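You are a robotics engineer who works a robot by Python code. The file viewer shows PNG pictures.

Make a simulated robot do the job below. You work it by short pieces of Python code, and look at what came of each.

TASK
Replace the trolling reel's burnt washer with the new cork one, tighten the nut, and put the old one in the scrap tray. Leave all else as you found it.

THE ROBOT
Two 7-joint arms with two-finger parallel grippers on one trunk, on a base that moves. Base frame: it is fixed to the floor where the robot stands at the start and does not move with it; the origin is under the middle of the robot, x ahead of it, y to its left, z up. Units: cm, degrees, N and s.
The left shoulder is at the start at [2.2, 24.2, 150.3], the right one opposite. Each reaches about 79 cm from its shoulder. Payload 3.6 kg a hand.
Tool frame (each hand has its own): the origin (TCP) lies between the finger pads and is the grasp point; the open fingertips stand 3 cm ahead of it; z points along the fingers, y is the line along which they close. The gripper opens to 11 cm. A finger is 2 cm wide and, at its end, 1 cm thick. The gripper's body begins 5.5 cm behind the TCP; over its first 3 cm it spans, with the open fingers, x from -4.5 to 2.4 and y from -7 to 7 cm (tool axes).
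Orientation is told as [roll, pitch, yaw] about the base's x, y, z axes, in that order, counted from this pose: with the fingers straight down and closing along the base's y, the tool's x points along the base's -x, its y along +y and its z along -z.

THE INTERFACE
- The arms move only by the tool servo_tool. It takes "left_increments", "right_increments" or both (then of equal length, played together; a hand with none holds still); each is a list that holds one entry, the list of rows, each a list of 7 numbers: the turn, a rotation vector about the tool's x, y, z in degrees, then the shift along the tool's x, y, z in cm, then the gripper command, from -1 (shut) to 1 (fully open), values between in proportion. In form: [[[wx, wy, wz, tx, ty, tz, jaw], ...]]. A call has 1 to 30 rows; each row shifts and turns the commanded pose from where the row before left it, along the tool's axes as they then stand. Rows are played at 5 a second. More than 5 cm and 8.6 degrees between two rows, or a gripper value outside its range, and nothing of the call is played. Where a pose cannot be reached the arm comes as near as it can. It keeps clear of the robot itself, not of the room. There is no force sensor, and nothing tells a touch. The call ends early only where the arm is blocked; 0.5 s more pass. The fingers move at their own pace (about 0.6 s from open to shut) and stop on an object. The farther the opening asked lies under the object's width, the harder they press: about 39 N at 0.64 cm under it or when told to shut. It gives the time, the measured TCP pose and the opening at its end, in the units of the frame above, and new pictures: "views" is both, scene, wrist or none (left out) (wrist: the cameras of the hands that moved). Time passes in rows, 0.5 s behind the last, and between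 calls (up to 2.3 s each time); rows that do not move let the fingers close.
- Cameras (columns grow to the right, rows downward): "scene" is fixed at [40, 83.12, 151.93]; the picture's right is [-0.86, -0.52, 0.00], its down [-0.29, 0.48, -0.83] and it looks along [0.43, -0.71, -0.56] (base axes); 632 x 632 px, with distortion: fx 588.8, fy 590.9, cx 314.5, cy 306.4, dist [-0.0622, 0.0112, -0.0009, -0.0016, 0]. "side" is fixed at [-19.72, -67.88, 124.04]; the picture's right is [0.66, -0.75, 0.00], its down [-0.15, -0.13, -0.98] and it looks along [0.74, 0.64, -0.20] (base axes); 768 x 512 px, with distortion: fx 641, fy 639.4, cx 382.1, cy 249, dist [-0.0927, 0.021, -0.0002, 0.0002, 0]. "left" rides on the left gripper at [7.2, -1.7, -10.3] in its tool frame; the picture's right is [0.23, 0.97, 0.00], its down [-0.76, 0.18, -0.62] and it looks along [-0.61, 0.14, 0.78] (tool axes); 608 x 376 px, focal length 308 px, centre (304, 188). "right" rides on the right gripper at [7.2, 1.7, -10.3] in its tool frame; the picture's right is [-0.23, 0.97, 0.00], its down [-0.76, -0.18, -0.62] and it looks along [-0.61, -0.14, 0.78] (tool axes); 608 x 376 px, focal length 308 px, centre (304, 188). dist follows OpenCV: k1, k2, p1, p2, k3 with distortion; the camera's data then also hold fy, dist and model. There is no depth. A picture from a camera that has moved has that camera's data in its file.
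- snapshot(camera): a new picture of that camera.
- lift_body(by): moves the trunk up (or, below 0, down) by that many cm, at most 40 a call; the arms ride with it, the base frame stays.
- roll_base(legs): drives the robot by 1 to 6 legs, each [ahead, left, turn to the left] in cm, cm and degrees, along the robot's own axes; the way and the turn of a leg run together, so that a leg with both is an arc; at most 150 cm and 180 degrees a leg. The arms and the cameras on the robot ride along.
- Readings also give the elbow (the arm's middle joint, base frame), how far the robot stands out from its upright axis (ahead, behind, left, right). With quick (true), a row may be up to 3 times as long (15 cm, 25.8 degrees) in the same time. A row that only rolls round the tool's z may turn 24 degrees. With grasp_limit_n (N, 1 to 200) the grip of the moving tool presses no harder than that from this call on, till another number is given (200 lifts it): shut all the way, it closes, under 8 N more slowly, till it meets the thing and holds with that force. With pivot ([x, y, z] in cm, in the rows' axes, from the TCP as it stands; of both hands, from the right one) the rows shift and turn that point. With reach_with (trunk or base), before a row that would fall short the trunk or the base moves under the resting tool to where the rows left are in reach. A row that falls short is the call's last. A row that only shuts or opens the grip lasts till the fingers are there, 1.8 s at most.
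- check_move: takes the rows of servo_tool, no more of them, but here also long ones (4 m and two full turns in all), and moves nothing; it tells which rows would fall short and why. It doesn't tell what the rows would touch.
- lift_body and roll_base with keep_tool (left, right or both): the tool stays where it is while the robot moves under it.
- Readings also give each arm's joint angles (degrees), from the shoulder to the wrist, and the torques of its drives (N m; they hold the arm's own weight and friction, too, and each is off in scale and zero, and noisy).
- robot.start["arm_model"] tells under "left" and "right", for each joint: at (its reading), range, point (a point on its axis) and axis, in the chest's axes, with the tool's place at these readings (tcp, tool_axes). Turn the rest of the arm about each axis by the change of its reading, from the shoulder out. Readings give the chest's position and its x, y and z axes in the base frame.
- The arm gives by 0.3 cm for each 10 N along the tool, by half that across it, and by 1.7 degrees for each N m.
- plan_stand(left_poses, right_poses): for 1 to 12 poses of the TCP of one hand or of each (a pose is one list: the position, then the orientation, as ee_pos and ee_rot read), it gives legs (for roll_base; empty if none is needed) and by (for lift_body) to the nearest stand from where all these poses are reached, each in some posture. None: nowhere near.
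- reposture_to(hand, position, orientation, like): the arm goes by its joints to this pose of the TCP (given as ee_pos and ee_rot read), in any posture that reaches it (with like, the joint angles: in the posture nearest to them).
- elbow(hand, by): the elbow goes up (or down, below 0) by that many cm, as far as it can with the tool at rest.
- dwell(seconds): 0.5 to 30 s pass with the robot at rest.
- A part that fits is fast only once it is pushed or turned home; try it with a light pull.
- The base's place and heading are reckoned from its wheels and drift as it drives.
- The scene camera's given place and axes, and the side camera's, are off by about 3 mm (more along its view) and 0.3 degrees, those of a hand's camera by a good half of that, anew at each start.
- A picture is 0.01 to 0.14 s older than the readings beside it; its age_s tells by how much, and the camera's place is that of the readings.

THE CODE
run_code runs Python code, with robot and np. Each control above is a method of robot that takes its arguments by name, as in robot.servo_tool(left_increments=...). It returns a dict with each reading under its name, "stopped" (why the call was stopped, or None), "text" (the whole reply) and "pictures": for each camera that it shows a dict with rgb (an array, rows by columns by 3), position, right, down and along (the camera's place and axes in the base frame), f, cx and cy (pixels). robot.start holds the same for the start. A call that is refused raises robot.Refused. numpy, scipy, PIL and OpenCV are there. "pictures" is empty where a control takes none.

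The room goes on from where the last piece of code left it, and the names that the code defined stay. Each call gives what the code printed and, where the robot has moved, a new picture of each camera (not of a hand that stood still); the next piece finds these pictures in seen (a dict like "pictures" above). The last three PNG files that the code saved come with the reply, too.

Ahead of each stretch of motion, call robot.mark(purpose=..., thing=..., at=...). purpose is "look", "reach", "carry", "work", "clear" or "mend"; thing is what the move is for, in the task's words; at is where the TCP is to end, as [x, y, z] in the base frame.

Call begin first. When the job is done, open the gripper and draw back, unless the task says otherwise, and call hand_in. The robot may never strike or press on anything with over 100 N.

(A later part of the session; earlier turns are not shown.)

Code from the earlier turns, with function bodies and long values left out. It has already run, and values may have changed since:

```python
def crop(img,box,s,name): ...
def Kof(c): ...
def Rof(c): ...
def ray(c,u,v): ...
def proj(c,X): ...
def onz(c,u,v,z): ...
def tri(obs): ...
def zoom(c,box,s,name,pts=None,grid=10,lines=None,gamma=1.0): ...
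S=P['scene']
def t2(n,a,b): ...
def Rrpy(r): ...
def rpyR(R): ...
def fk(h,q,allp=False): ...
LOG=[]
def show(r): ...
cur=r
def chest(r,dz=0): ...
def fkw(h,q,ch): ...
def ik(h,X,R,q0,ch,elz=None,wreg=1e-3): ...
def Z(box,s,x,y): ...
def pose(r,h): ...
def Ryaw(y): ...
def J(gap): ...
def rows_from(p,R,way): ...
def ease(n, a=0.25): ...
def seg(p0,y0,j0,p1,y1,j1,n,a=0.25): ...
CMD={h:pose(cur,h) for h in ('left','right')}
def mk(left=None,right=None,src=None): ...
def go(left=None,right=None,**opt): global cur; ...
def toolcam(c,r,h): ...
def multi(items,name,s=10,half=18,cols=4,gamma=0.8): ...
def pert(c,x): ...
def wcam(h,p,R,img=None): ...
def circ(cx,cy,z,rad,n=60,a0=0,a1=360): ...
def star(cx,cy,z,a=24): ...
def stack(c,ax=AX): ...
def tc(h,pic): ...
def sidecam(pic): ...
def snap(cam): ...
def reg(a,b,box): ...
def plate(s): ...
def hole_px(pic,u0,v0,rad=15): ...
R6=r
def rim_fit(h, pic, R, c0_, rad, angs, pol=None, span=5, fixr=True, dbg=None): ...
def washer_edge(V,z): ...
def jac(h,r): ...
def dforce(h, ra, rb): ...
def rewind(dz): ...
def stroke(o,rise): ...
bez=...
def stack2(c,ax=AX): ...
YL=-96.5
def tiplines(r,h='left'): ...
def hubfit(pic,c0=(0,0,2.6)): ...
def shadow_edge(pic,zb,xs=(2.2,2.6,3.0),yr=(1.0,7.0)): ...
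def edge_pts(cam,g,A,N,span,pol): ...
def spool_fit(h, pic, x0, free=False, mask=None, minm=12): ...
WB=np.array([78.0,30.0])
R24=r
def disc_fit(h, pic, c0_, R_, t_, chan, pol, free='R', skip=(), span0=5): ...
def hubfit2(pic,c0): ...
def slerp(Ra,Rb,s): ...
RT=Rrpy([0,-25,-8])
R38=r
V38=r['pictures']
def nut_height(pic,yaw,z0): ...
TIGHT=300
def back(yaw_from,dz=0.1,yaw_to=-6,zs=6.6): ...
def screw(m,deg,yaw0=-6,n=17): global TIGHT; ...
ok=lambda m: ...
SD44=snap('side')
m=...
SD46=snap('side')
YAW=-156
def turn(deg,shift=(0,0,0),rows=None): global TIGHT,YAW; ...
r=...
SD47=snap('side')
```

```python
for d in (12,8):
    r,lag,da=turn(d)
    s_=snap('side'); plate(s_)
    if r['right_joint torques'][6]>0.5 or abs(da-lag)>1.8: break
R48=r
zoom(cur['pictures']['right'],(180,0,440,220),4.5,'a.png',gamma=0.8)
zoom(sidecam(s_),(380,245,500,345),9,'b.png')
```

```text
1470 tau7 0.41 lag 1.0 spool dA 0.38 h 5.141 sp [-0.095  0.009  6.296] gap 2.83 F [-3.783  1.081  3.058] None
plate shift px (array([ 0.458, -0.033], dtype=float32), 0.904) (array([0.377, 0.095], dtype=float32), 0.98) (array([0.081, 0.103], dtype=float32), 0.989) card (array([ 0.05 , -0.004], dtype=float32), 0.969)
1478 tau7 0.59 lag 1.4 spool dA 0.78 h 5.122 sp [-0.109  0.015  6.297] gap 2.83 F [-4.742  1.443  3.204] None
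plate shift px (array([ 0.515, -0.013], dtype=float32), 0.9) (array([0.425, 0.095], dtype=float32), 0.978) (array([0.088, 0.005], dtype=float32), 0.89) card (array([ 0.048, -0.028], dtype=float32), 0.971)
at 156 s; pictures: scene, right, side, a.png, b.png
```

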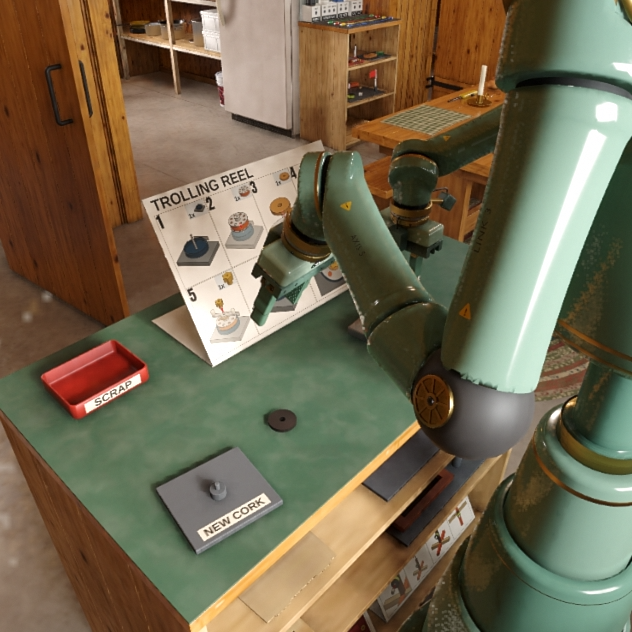

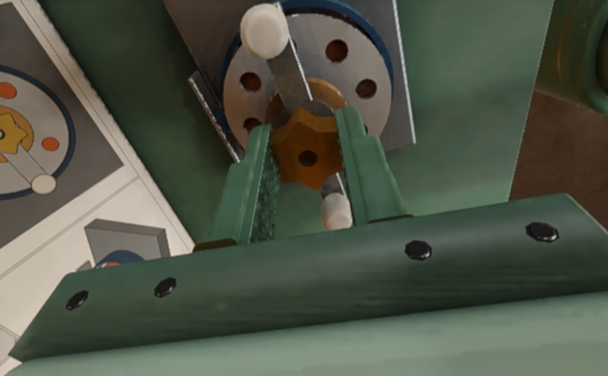

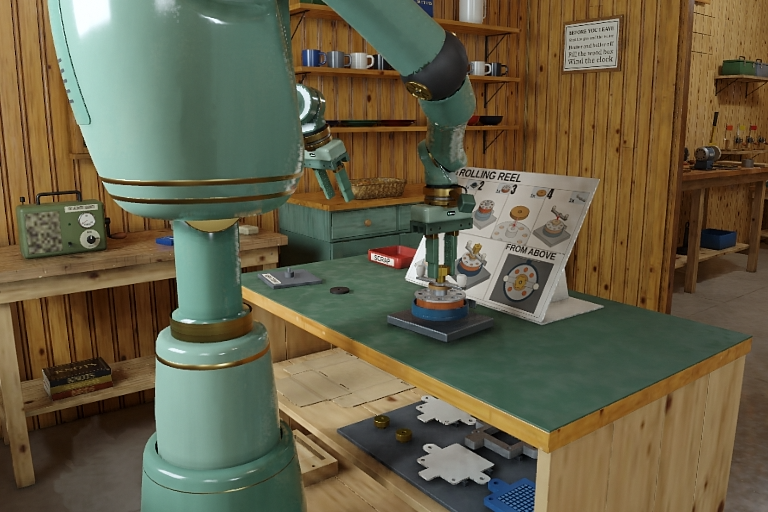

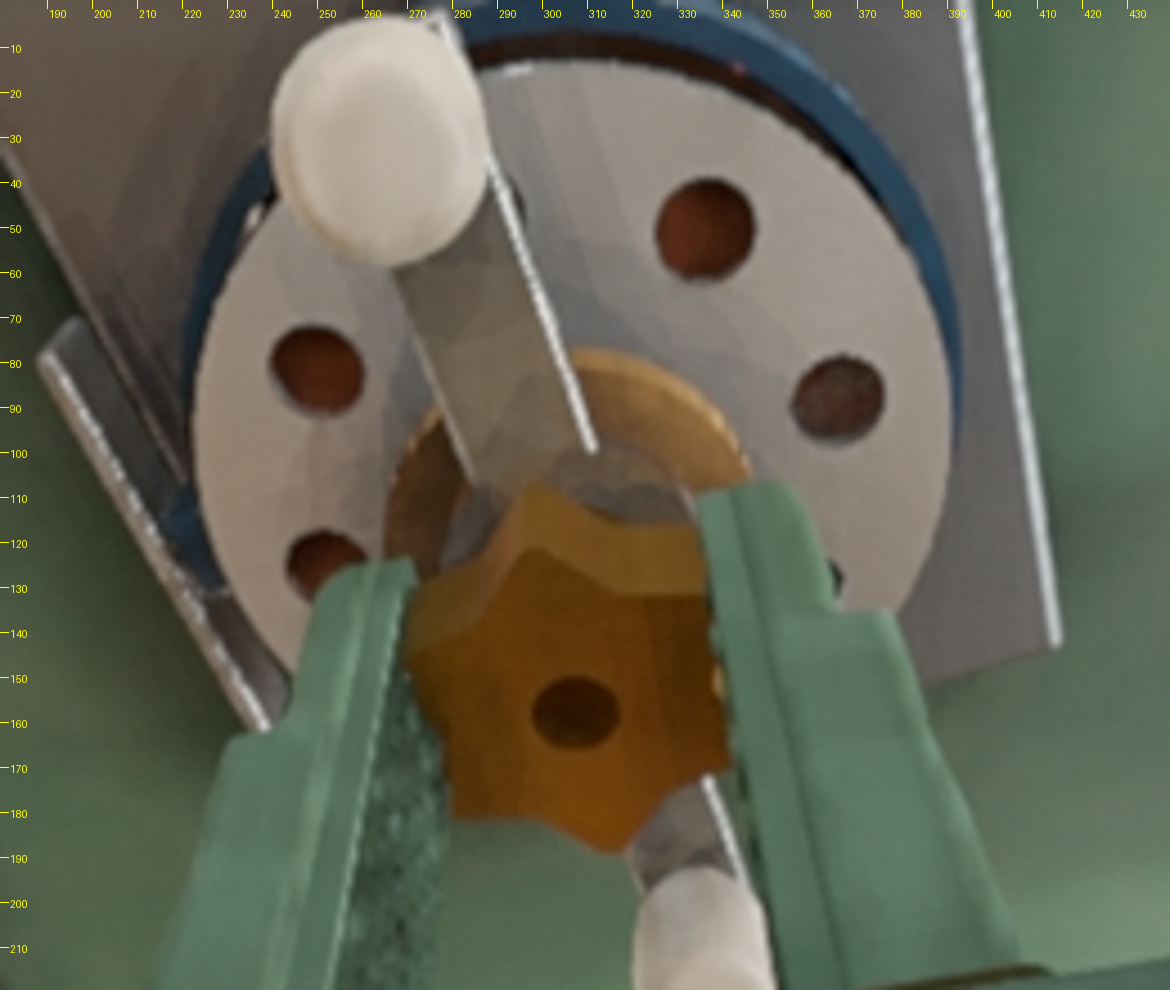

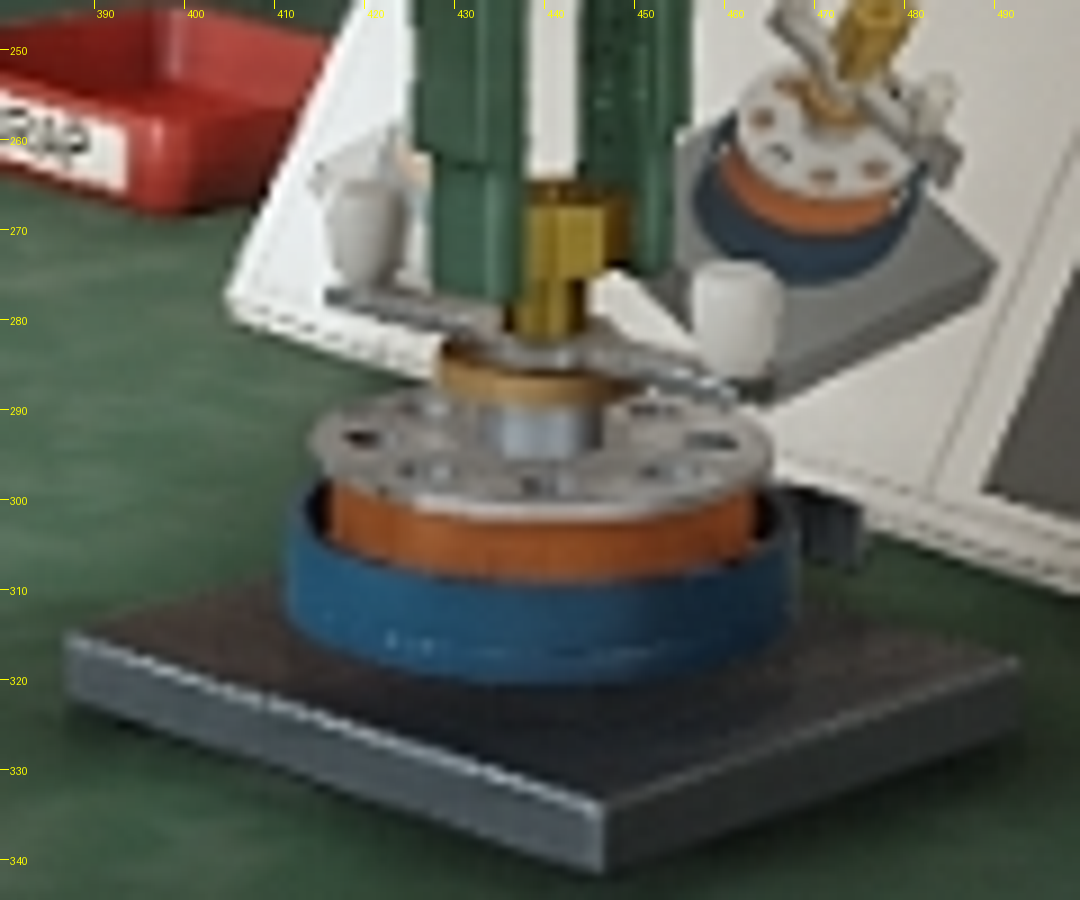

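```python
robot.mark(purpose='clear',thing='the tightened nut',at=[62,-19,107])
p0=CMD['right'][0]; Y=YAW+1.2
w=[(p0,Ryaw(Y),J(3.4)),(p0,Ryaw(Y),J(4.5)),(p0+[0,0,.3],Ryaw(Y),J(4.6)),(p0+[0,0,1.5],Ryaw(Y),J(4.6)),(p0+[0,0,3.0],Ryaw(Y),J(4.6))]
r=go(right=w,views='wrist'); R49=r; V49=r['pictures']
zoom(V49['right'],(200,0,420,210),5,'a.png',gamma=0.8)
p0=CMD['right'][0]; pts=bez([p0,p0+[0,0,4],[62,-19,107]],9,0.2)
w=[(p,Ryaw(Y),J(g)) for p,g in zip(pts,np.linspace(5,11,9))]; print(robot.check_move(**mk(right=w))['text'])
r=go(right=w,views='wrist'); R50=r
SD50=snap('side'); zoom(sidecam(SD50),(410,255,475,305),17,'b.png'); plate(SD50)
# the tray, from the scene camera (shifted into this frame at the cork stand) and the left camera
sc=dict(S); sc['position']=S['position']+np.array([77.52-77.27,46.43-46.32,88.74-89.43])
cl38=wcam('left',*pose(R38,'left'),V38['left'])
rim=np.array([onz(sc,*uv,89.0) for uv in [(39,376),(113,337),(148,365),(72,407)]]); print(rim,rim.mean(0))
zoom(cl38,(285,105,425,195),8,'c.png',pts=proj(cl38,rim))
```

```text
right meas-cmd [-0.176 -0.024 -0.337] rot [-0.239 -0.151  0.1  ]
stopped None | t 157.0
left [ 77.34  30.16 109.62] [  0.2 -25.2  -8. ] gap 5.71 q [ -15.4   21.7   -1.8  126.7   41.1 -104.5   63. ] tau [ 4.78  3.03  2.78  5.9  -0.27 -0.01 -0.02] el [ 47.15  48.63 120.54]
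right [ 72.39  -1.36 101.43] [-0.2  0.2 77.3] gap 4.55 q [  58.5    1.2  -98.1   61.2 -138.8   80.8  122. ] tau [13.19 -4.01  5.37  1.37  0.11 -0.01 -0.12] el [ 51.3  -17.04 132.25]
base [34.28, 15.2, -25.1] chest [34.77, 14.77, 149.16]
every row is in reach
right meas-cmd [-0.02 -0.08 -0.15] rot [-0.044 -0.195  0.1  ]
stopped None | t 159.2
left [ 77.34  30.17 109.62] [  0.2 -25.2  -7.9] gap 5.71 q [ -15.4   21.7   -1.8  126.7   41.1 -104.5   63. ] tau [ 5.06  2.44  2.51  5.84 -0.27  0.07 -0.04] el [ 47.15  48.63 120.54]
right [ 61.98 -19.08 106.85] [-0.2  0.  77.3] gap 11.01 q [  64.    39.7  -98.    97.6 -138.3   81.6  118.5] tau [11.79  0.37  6.41  1.54  0.14  0.03 -0.12] el [ 39.55 -33.62 137.51]
base [34.28, 15.2, -25.1] chest [34.82, 14.9, 149.19]
plate shift px (array([0.613, 0.021], dtype=float32), 0.892) (array([0.377, 0.054], dtype=float32), 0.976) (array([-0.122,  0.021], dtype=float32), 0.989) card (array([-0.033, -0.009], dtype=float32), 0.965)
[[115.7    44.713  89.   ]
 [113.248  30.927  89.   ]
 [102.45   33.327  89.   ]
 [105.291  46.727  89.   ]] [109.172  38.924  89.   ]
at 159 s; pictures: scene, right, side, a.png, b.png, c.png
```

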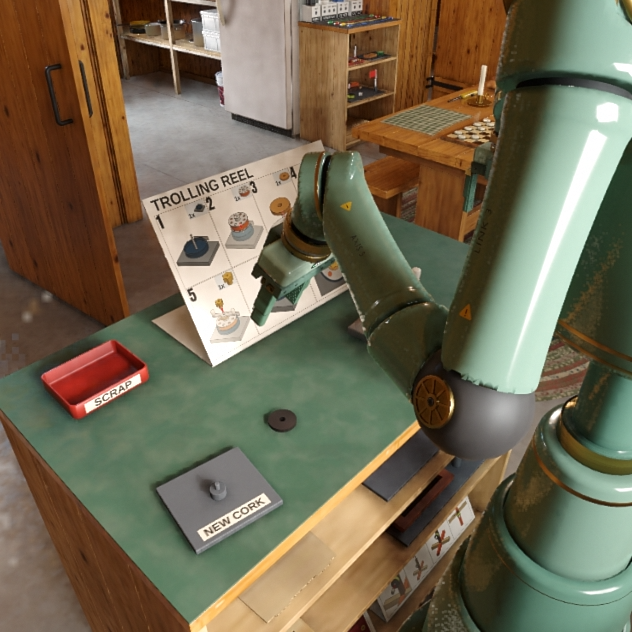

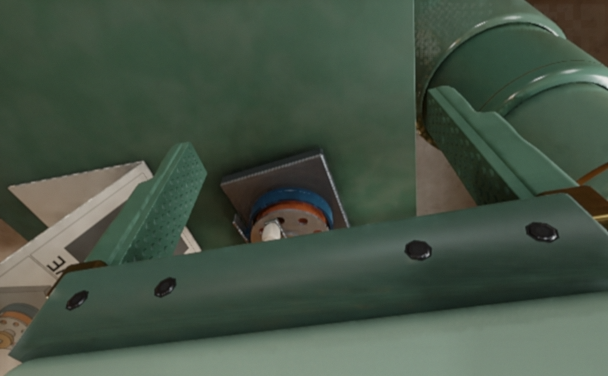

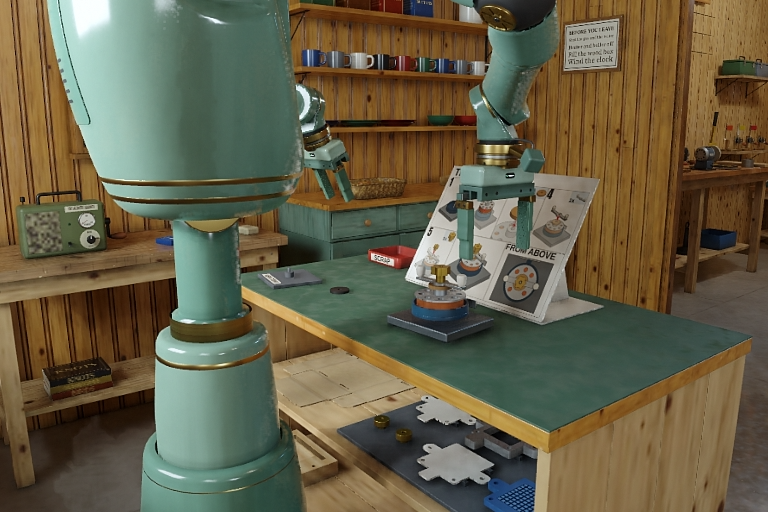

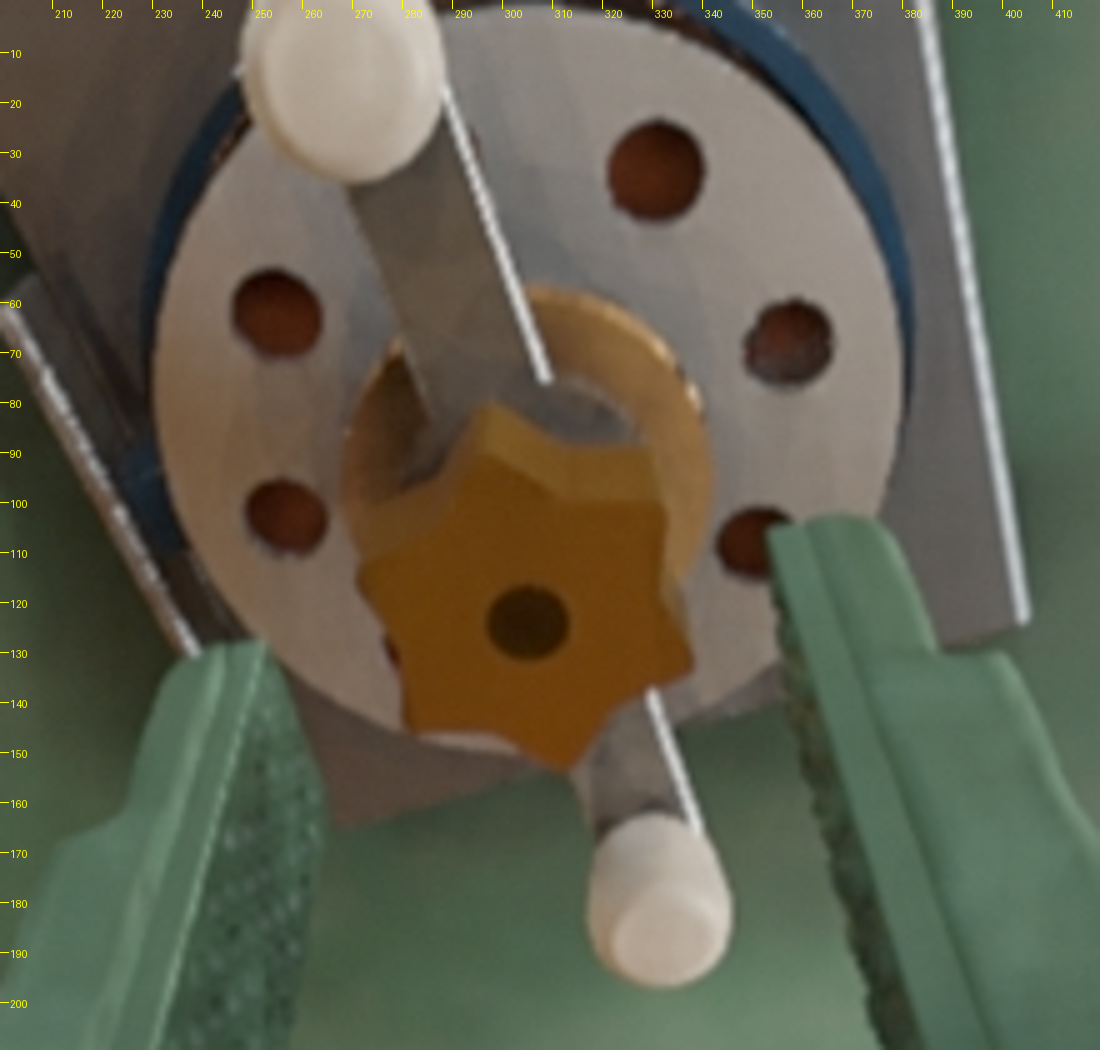

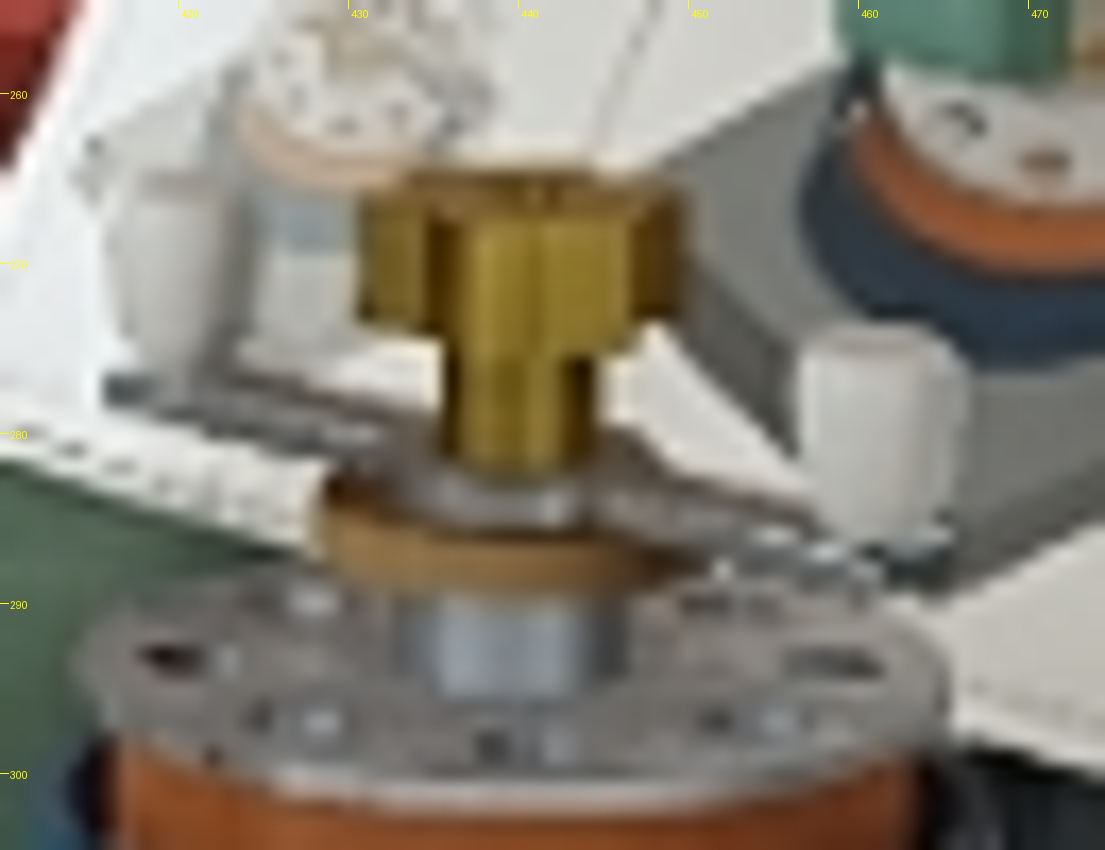

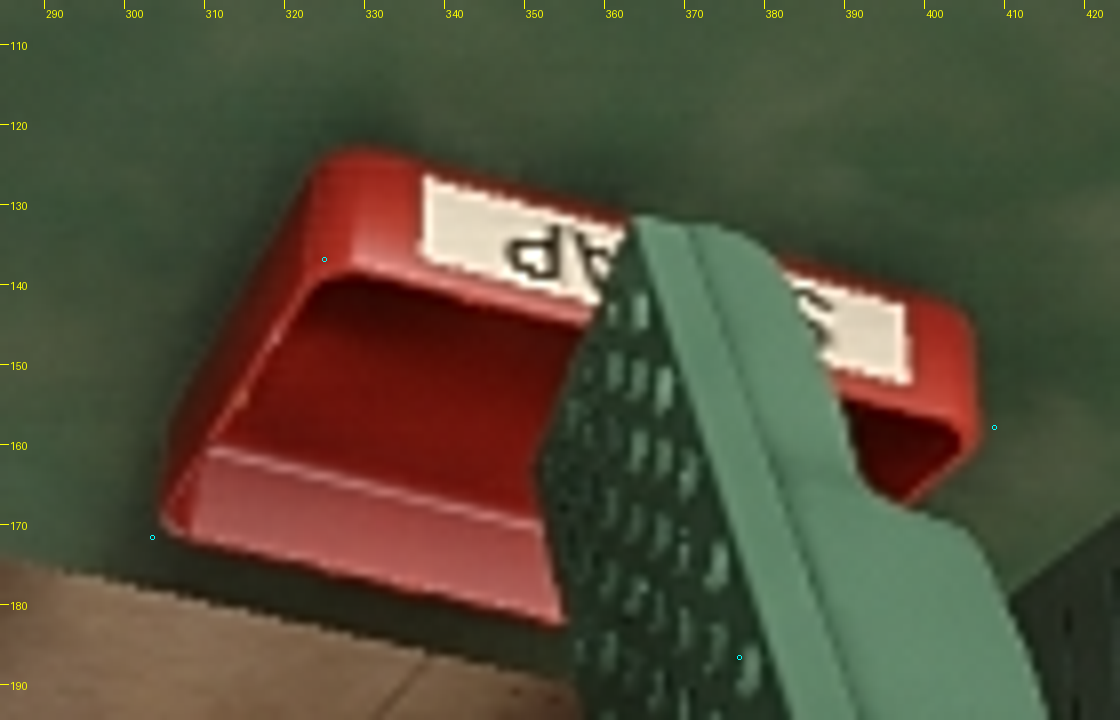

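```python
WT=np.array([0.85,0,2.72])   # the washer's middle in the tool frame, tilted grip
PT=np.array([108.4,39.0,86.55])-RT@WT; print(PT)
for dz in (-14,-16,-18,-20):
    ch=chest(cur,dz); q=cur['left_joint angles']
    for X in ([77.3,30.1,89.2],[90,35,96],[104,38.5,95],PT+[0,0,3],PT):
        q,e,el=ik('left',np.array(X),RT,q,ch)
    qr,er,elr=ik('right',CMD['right'][0],CMD['right'][1],cur['right_joint angles'],ch)
    print(dz,np.round(q),round(e,2),el,'| right',np.round(qr),round(er,2),elr)
p24,R24_=pose(R24,'left'); WOLD=CMD_=np.r_[WB,89.13]+Ryaw(YL)@np.array([-0.04,0.03,2.68]); print('old washer top',WOLD)
print(robot.check_move(**mk([(PT,RT,0)]))['text'])
```

```text
[108.025  39.053  89.374]
-14 [ 53.  27. -11.  11.  46. -49.  -0.] 0.31 [ 74.311  38.158 120.379] | right [  80.   46.  -95.  112. -131.   98.  115.] 0.0 [ 39.123 -36.104 130.751]
-16 [ 46.  29.  -8.  27.  46. -60.   9.] 0.0 [ 72.725  40.075 116.096] | right [  83.   46.  -94.  113. -130.  100.  115.] 0.0 [ 39.069 -36.272 129.786]
-18 [ 43.  30.  -7.  36.  47. -67.  14.] 0.0 [ 71.904  41.209 113.202] | right [  85.   46.  -93.  114. -128.  103.  114.] 0.0 [ 39.024 -36.397 128.82 ]
-20 [ 42.  31.  -6.  43.  48. -73.  18.] 0.0 [ 71.493  41.948 110.864] | right [  87.   47.  -92.  114. -127.  105.  113.] 0.0 [ 38.99  -36.48  127.857]
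old washer top [78.025 29.957 86.45 ]
left hand would fall short: row 1 (row 1: the arm is stretched; short by 8.3 cm and 0.0 degrees; the last pose is in reach with the trunk moved by -25.0 cm; with reach_with the robot looks for a place from which the rows are in reach)
at 159 s; pictures: scene, side
```

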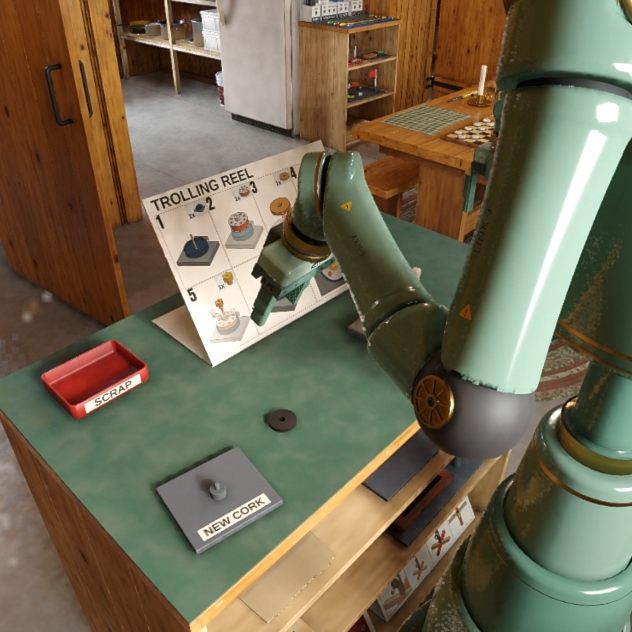

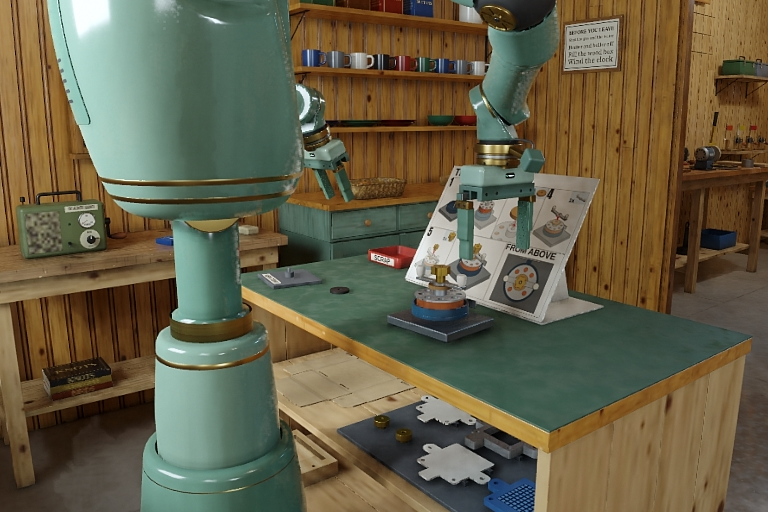

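```python
robot.mark(purpose='reach',thing='the burnt washer',at=[77.6,30.0,89.1])
r=robot.lift_body(by=-18,keep_tool='right'); cur=r; LOG.append(r); R51=r; print(r['text'])
L51=snap('left'); p,R=pose(r,'left'); c51=wcam('left',p,R,L51)
zoom(c51,(200,0,420,210),5,'a.png',gamma=0.8,lines=[proj(c51,circ(*WOLD,2.184)),proj(c51,circ(*WOLD,.46))])
```

```text
clock: 162.5
left_ee_pos: [77.3, 30.07, 91.52]
left_ee_rot: [0.2, -25.2, -7.9]
left_finger_gap: 5.71
left_joint angles: [-15.9, 9.8, 5.8, 130.0, 37.2, -105.6, 51.1]
left_joint torques: [3.23, 1.97, 1.44, 5.86, -0.24, 0.2, -0.05]
left_elbow: [44.18, 43.34, 100.98]
right_ee_pos: [61.96, -19.08, 106.9]
right_ee_rot: [-0.2, 0.0, 77.3]
right_finger_gap: 11.01
right_joint angles: [87.4, 47.9, -92.8, 118.4, -129.3, 103.1, 116.4]
right_joint torques: [10.86, -0.2, 6.87, 0.31, -0.01, -0.12, -0.11]
right_elbow: [39.95, -37.58, 128.41]
trunk travel left (down, up): [-42.5, 33.8]
robot x, y, heading: [34.28, 15.2, -25.1]
stands out: [46.3, 30.8, 37.1, 51.7]
chest position: [36.47, 14.09, 131.27]
chest axes: [[0.9049, -0.4216, -0.0591], [0.4223, 0.9064, -0.0001], [0.0536, -0.0249, 0.9983]]
at 163 s; pictures: scene, left, side, a.png
```

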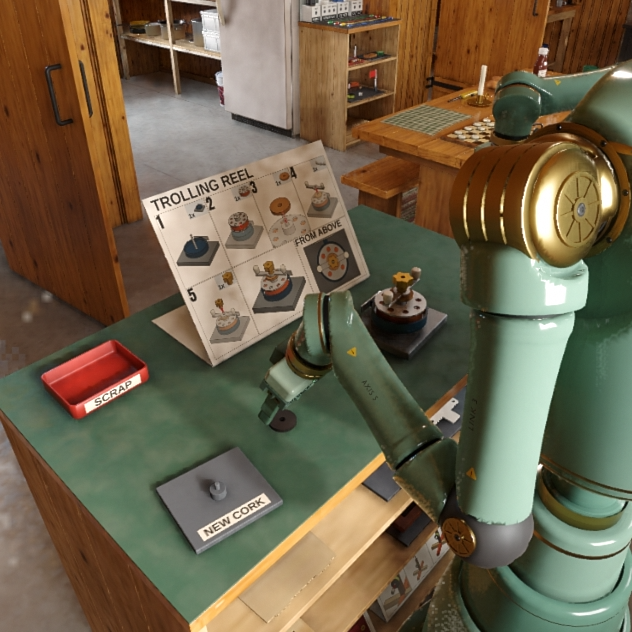

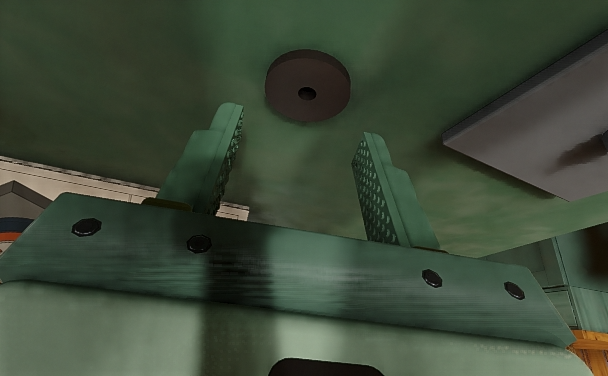

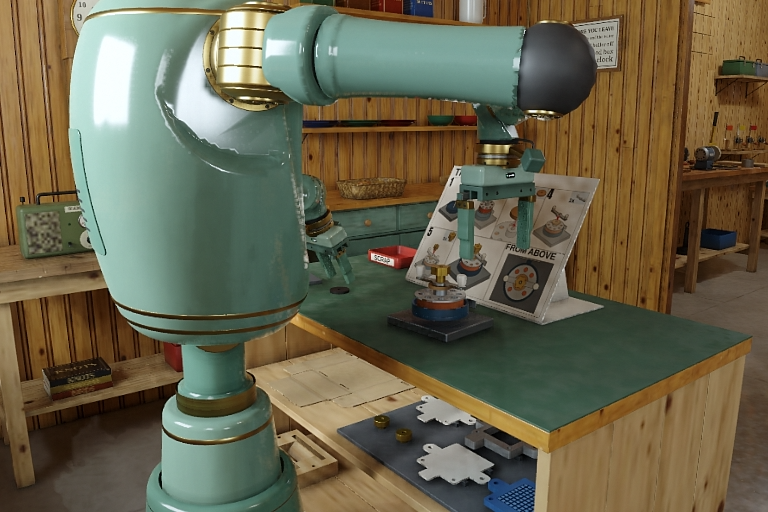

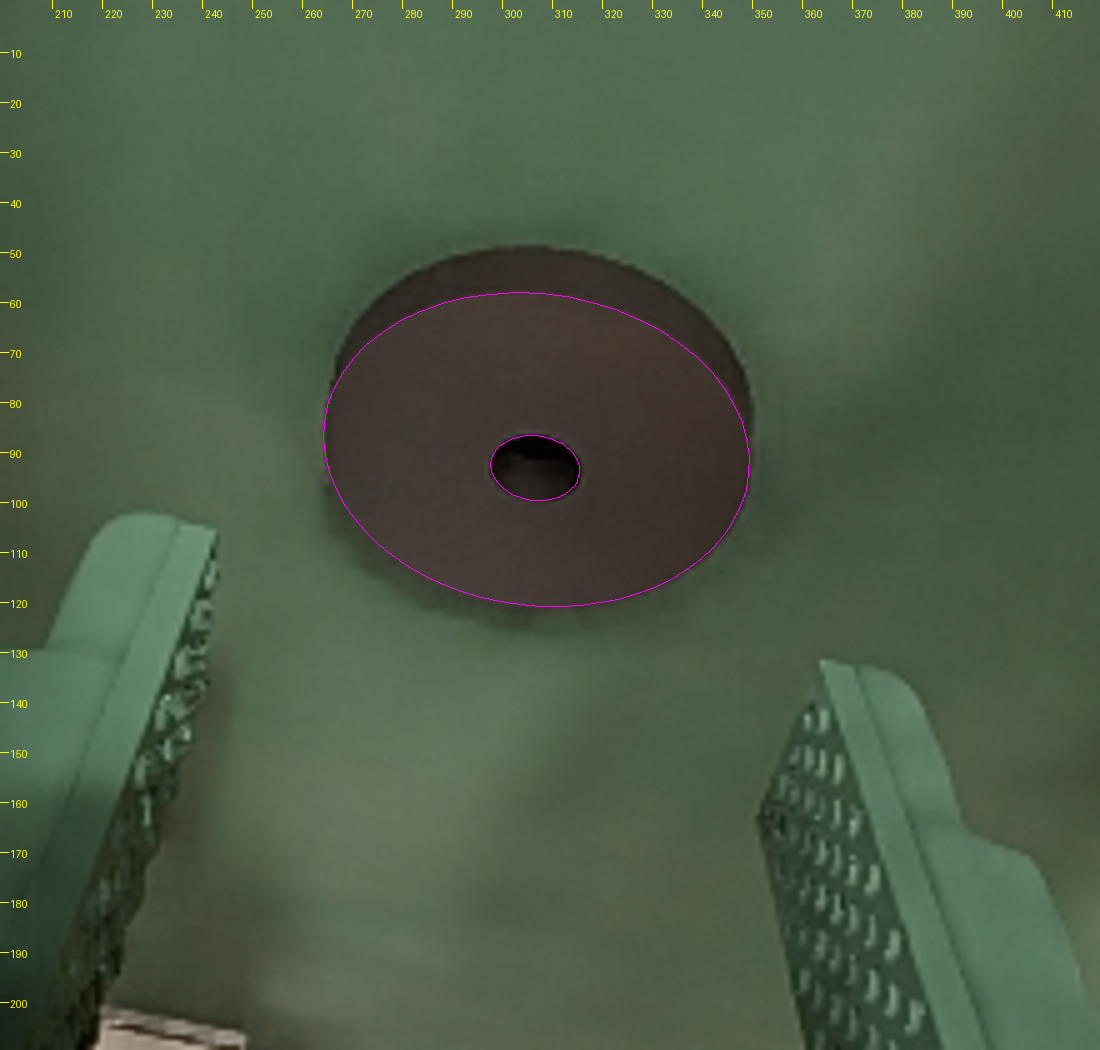

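```python
CMD['left']=(np.array([77.31,30.08,91.52]),RT); CMD['right']=pose(cur,'right')
p0=CMD['left'][0]; PG=np.array([77.53,30.03,89.13])
w=[(p0+(PG-p0)*s,RT,J(g)) for s,g in ((.25,5.7),(.6,5.6),(.88,5.4),(1,5.2))]
r=go(left=w,views='wrist'); R52=r; V52=r['pictures']; F=dforce('left',R51,r); print('F',F)
c52=wcam('left',*pose(r,'left'),V52['left'])
zoom(c52,(200,20,420,210),5,'a.png',gamma=0.8,lines=[proj(c52,circ(*WOLD,2.184)),proj(c52,circ(*WOLD,.46))])
u,v,_=hole_px(V52['left'],*proj(c52,WOLD)[0],rad=14); print('hole',onz(c52,u,v,86.45))
if F[2]>-4:
    r=go(left=[(PG,RT,J(4.9)),(PG,RT,-1),(PG,RT,-1),(PG,RT,-1)],views='wrist',grasp_limit_n=20); R53=r; V53=r['pictures']
    zoom(V53['left'],(200,20,420,210),5,'b.png',gamma=0.8)
```

```text
left meas-cmd [-0.02 -0.03  0.01] rot [0.283 0.061 0.027]
stopped None | t 164.2
left [77.51 30.   89.14] [  0.3 -24.9  -8.1] gap 5.18 q [-16.6  10.7   4.4 125.7  33.8 -98.9  49.5] tau [ 4.35  2.19  1.69  5.96 -0.18  0.17 -0.04] el [ 44.08  44.05 101.28]
right [ 61.97 -19.09 106.86] [-0.2  0.  77.3] gap 11.01 q [  87.4   47.9  -92.8  118.4 -129.3  103.1  116.4] tau [11.32 -0.62  7.31  0.56  0.01 -0.05 -0.11] el [ 39.95 -37.58 128.41]
base [34.28, 15.2, -25.1] chest [36.48, 14.08, 131.26]
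F [ 0.239 -0.114  0.692]
hole [78.089 29.946 86.45 ]
left meas-cmd [-0.03 -0.01  0.04] rot [ 0.359 -0.051  0.069]
stopped None | t 165.6
left [77.5  30.02 89.17] [  0.4 -25.   -8.1] gap 4.31 q [-16.6  10.7   4.4 125.8  33.8 -99.1  49.5] tau [ 4.28  1.16  1.13  5.63 -0.31  0.05  0.01] el [ 44.08  44.05 101.28]
right [ 61.96 -19.09 106.85] [-0.2  0.  77.3] gap 11.01 q [  87.4   47.9  -92.8  118.4 -129.3  103.1  116.4] tau [11.54 -0.67  7.05  0.57  0.05 -0.07 -0.13] el [ 39.95 -37.58 128.41]
base [34.28, 15.2, -25.1] chest [36.46, 14.07, 131.26]
at 166 s; pictures: scene, left, side, a.png, b.png
```

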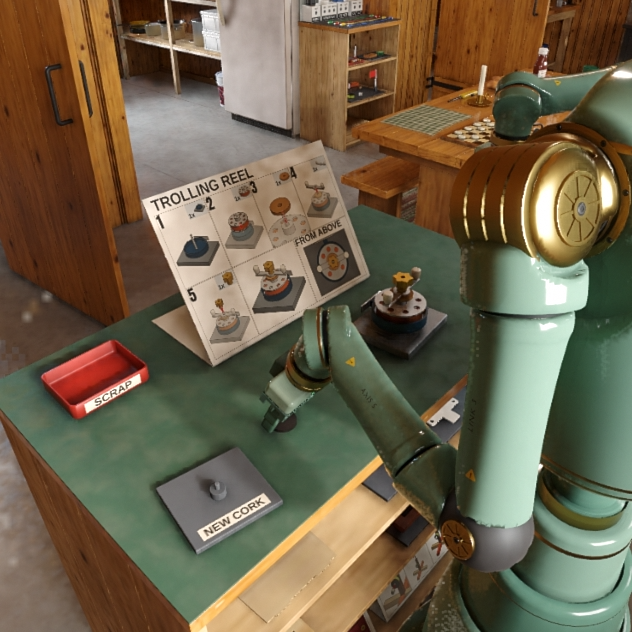

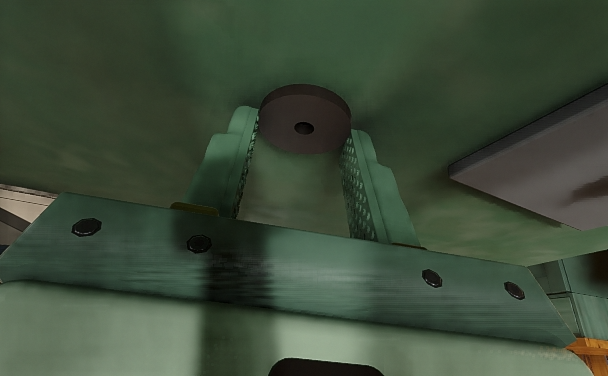

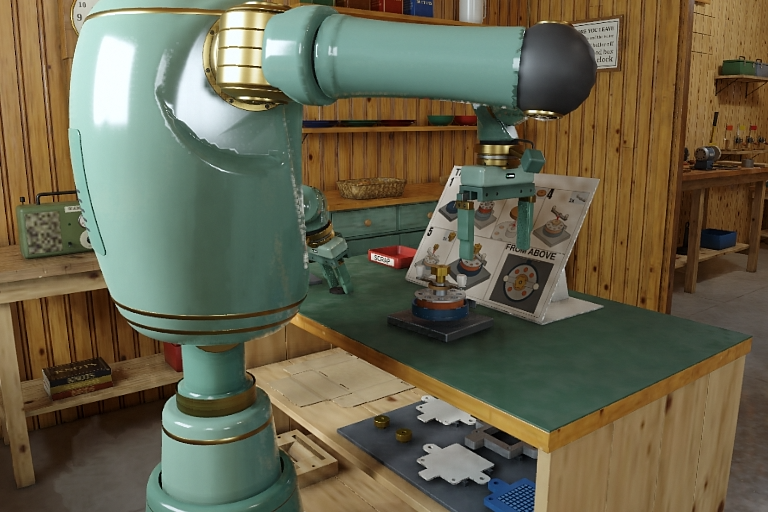

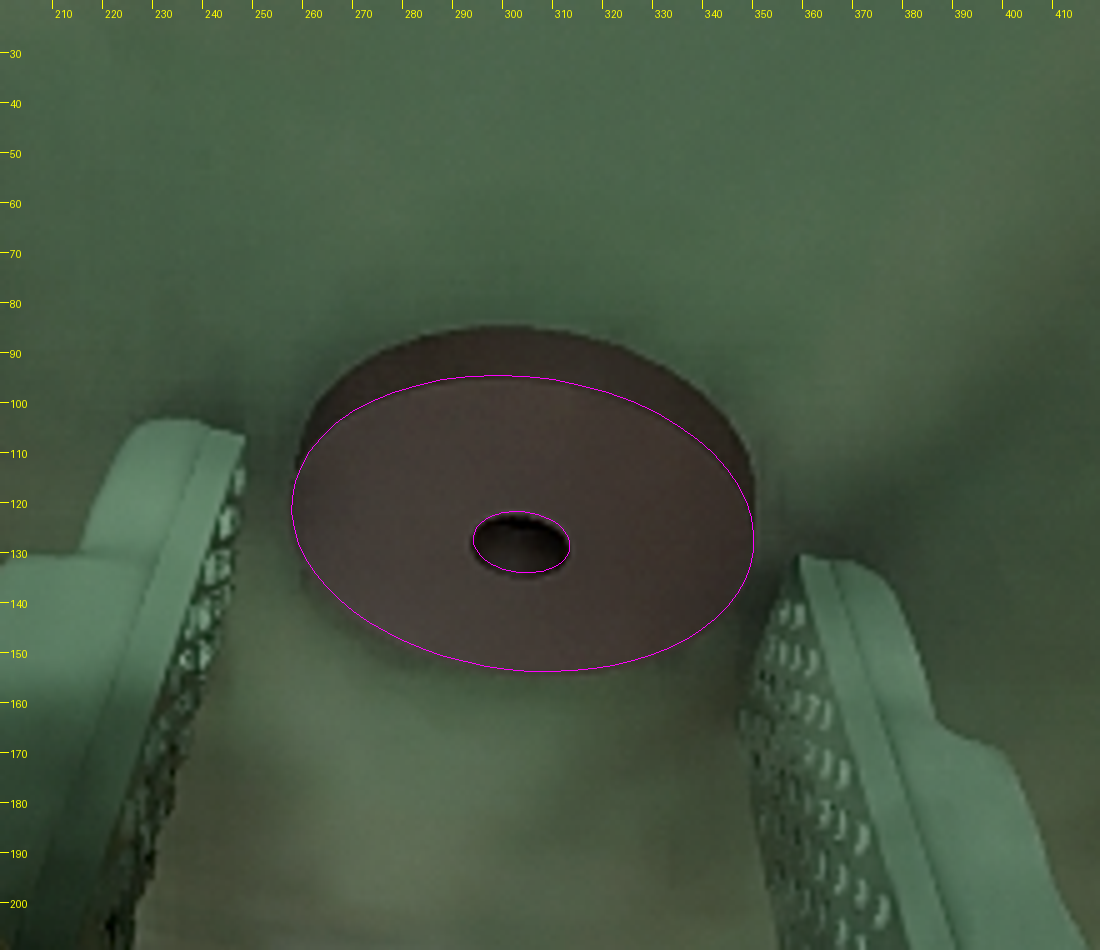

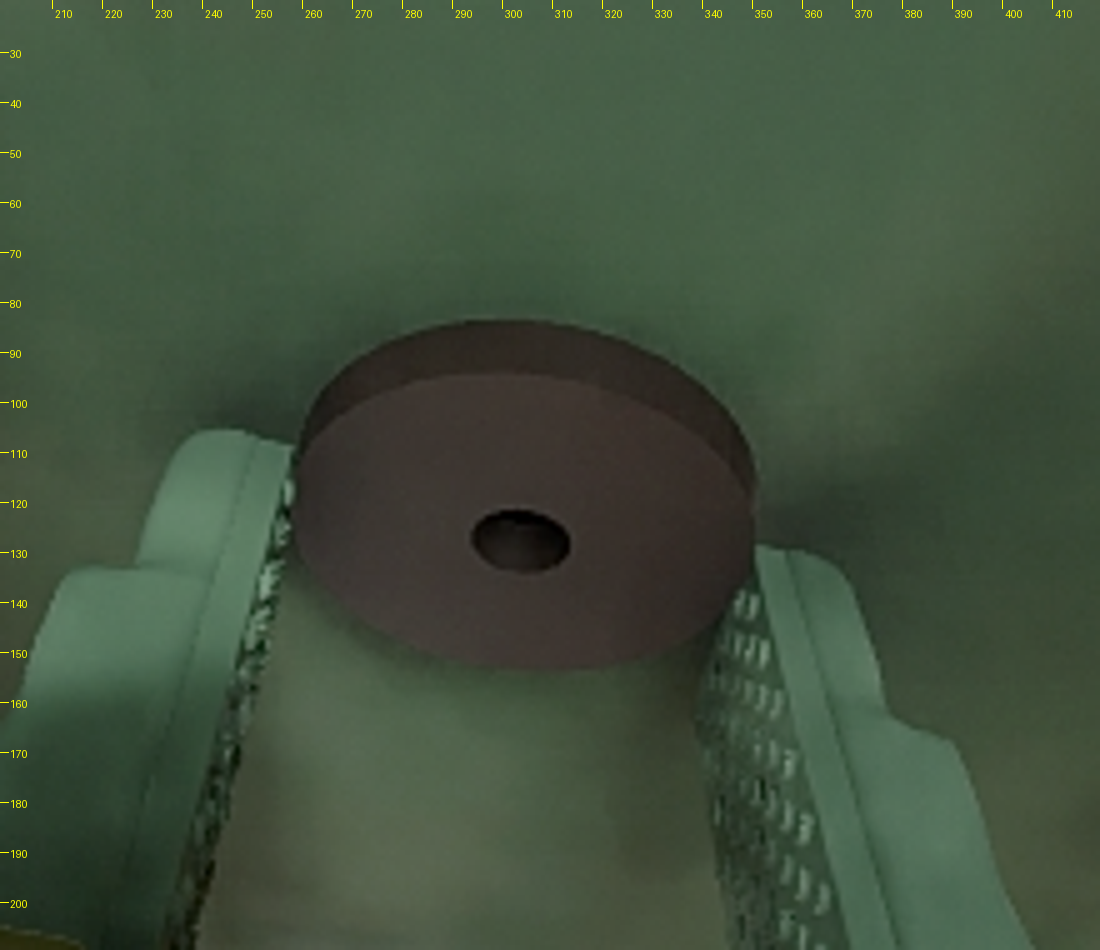

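```python
PT=np.array([108.3,39.0,89.45])
robot.mark(purpose='carry',thing='the burnt washer (into the scrap tray)',at=list(PT))
pts=bez([PG,PG+[0,1,8],[92,39,97],[108.3,39,99],PT+[0,0,0.9]],16,0.25); print(np.round(pts,1))
w=[(p,RT,-1) for p in pts]; cm=robot.check_move(**mk(w+[(PT-[0,0,.3],RT,-1)]))['text']; print(cm)
if 'every row' in cm:
    r=go(left=w,views='wrist'); R54=r; V54=r['pictures']
    SC54=snap('scene'); zoom(SC54,(25,310,175,430),7,'a.png')
    zoom(V54['left'],(130,0,490,240),3.2,'b.png',gamma=0.8)
```

```text
[[ 77.5  30.1  89.5]
 [ 77.8  30.3  90.7]
 [ 78.7  31.   92.3]
 [ 80.7  32.1  93.9]
 [ 83.4  33.3  95.1]
 [ 86.3  34.5  95.8]
 [ 89.3  35.5  96.3]
 [ 92.3  36.4  96.6]
 [ 95.5  37.2  96.7]
 [ 98.6  37.8  96.6]
 [101.7  38.4  96.1]
 [104.7  38.8  95.2]
 [107.   39.   93.6]
 [108.1  39.   91.9]
 [108.3  39.   90.8]
 [108.3  39.   90.4]]
every row is in reach
left meas-cmd [-0.1   0.08  0.14] rot [ 0.359 -0.051  0.069]
stopped None | t 169.3
left [108.2   39.08  90.49] [  0.4 -25.   -8.1] gap 4.31 q [ 39.   28.5   4.2  49.3  43.2 -76.5  17.1] tau [15.32  7.46  2.34  5.49  0.01  0.29 -0.12] el [ 71.18  41.15 110.48]
right [ 61.99 -19.09 106.85] [-0.1  0.  77.3] gap 11.01 q [  87.4   47.9  -92.8  118.4 -129.3  103.1  116.4] tau [11.2  -0.55  7.21  0.44  0.04 -0.03 -0.1 ] el [ 39.95 -37.58 128.41]
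base [34.28, 15.2, -25.1] chest [36.5, 14.08, 131.26]
at 169 s; pictures: scene, left, side, a.png, b.png
```

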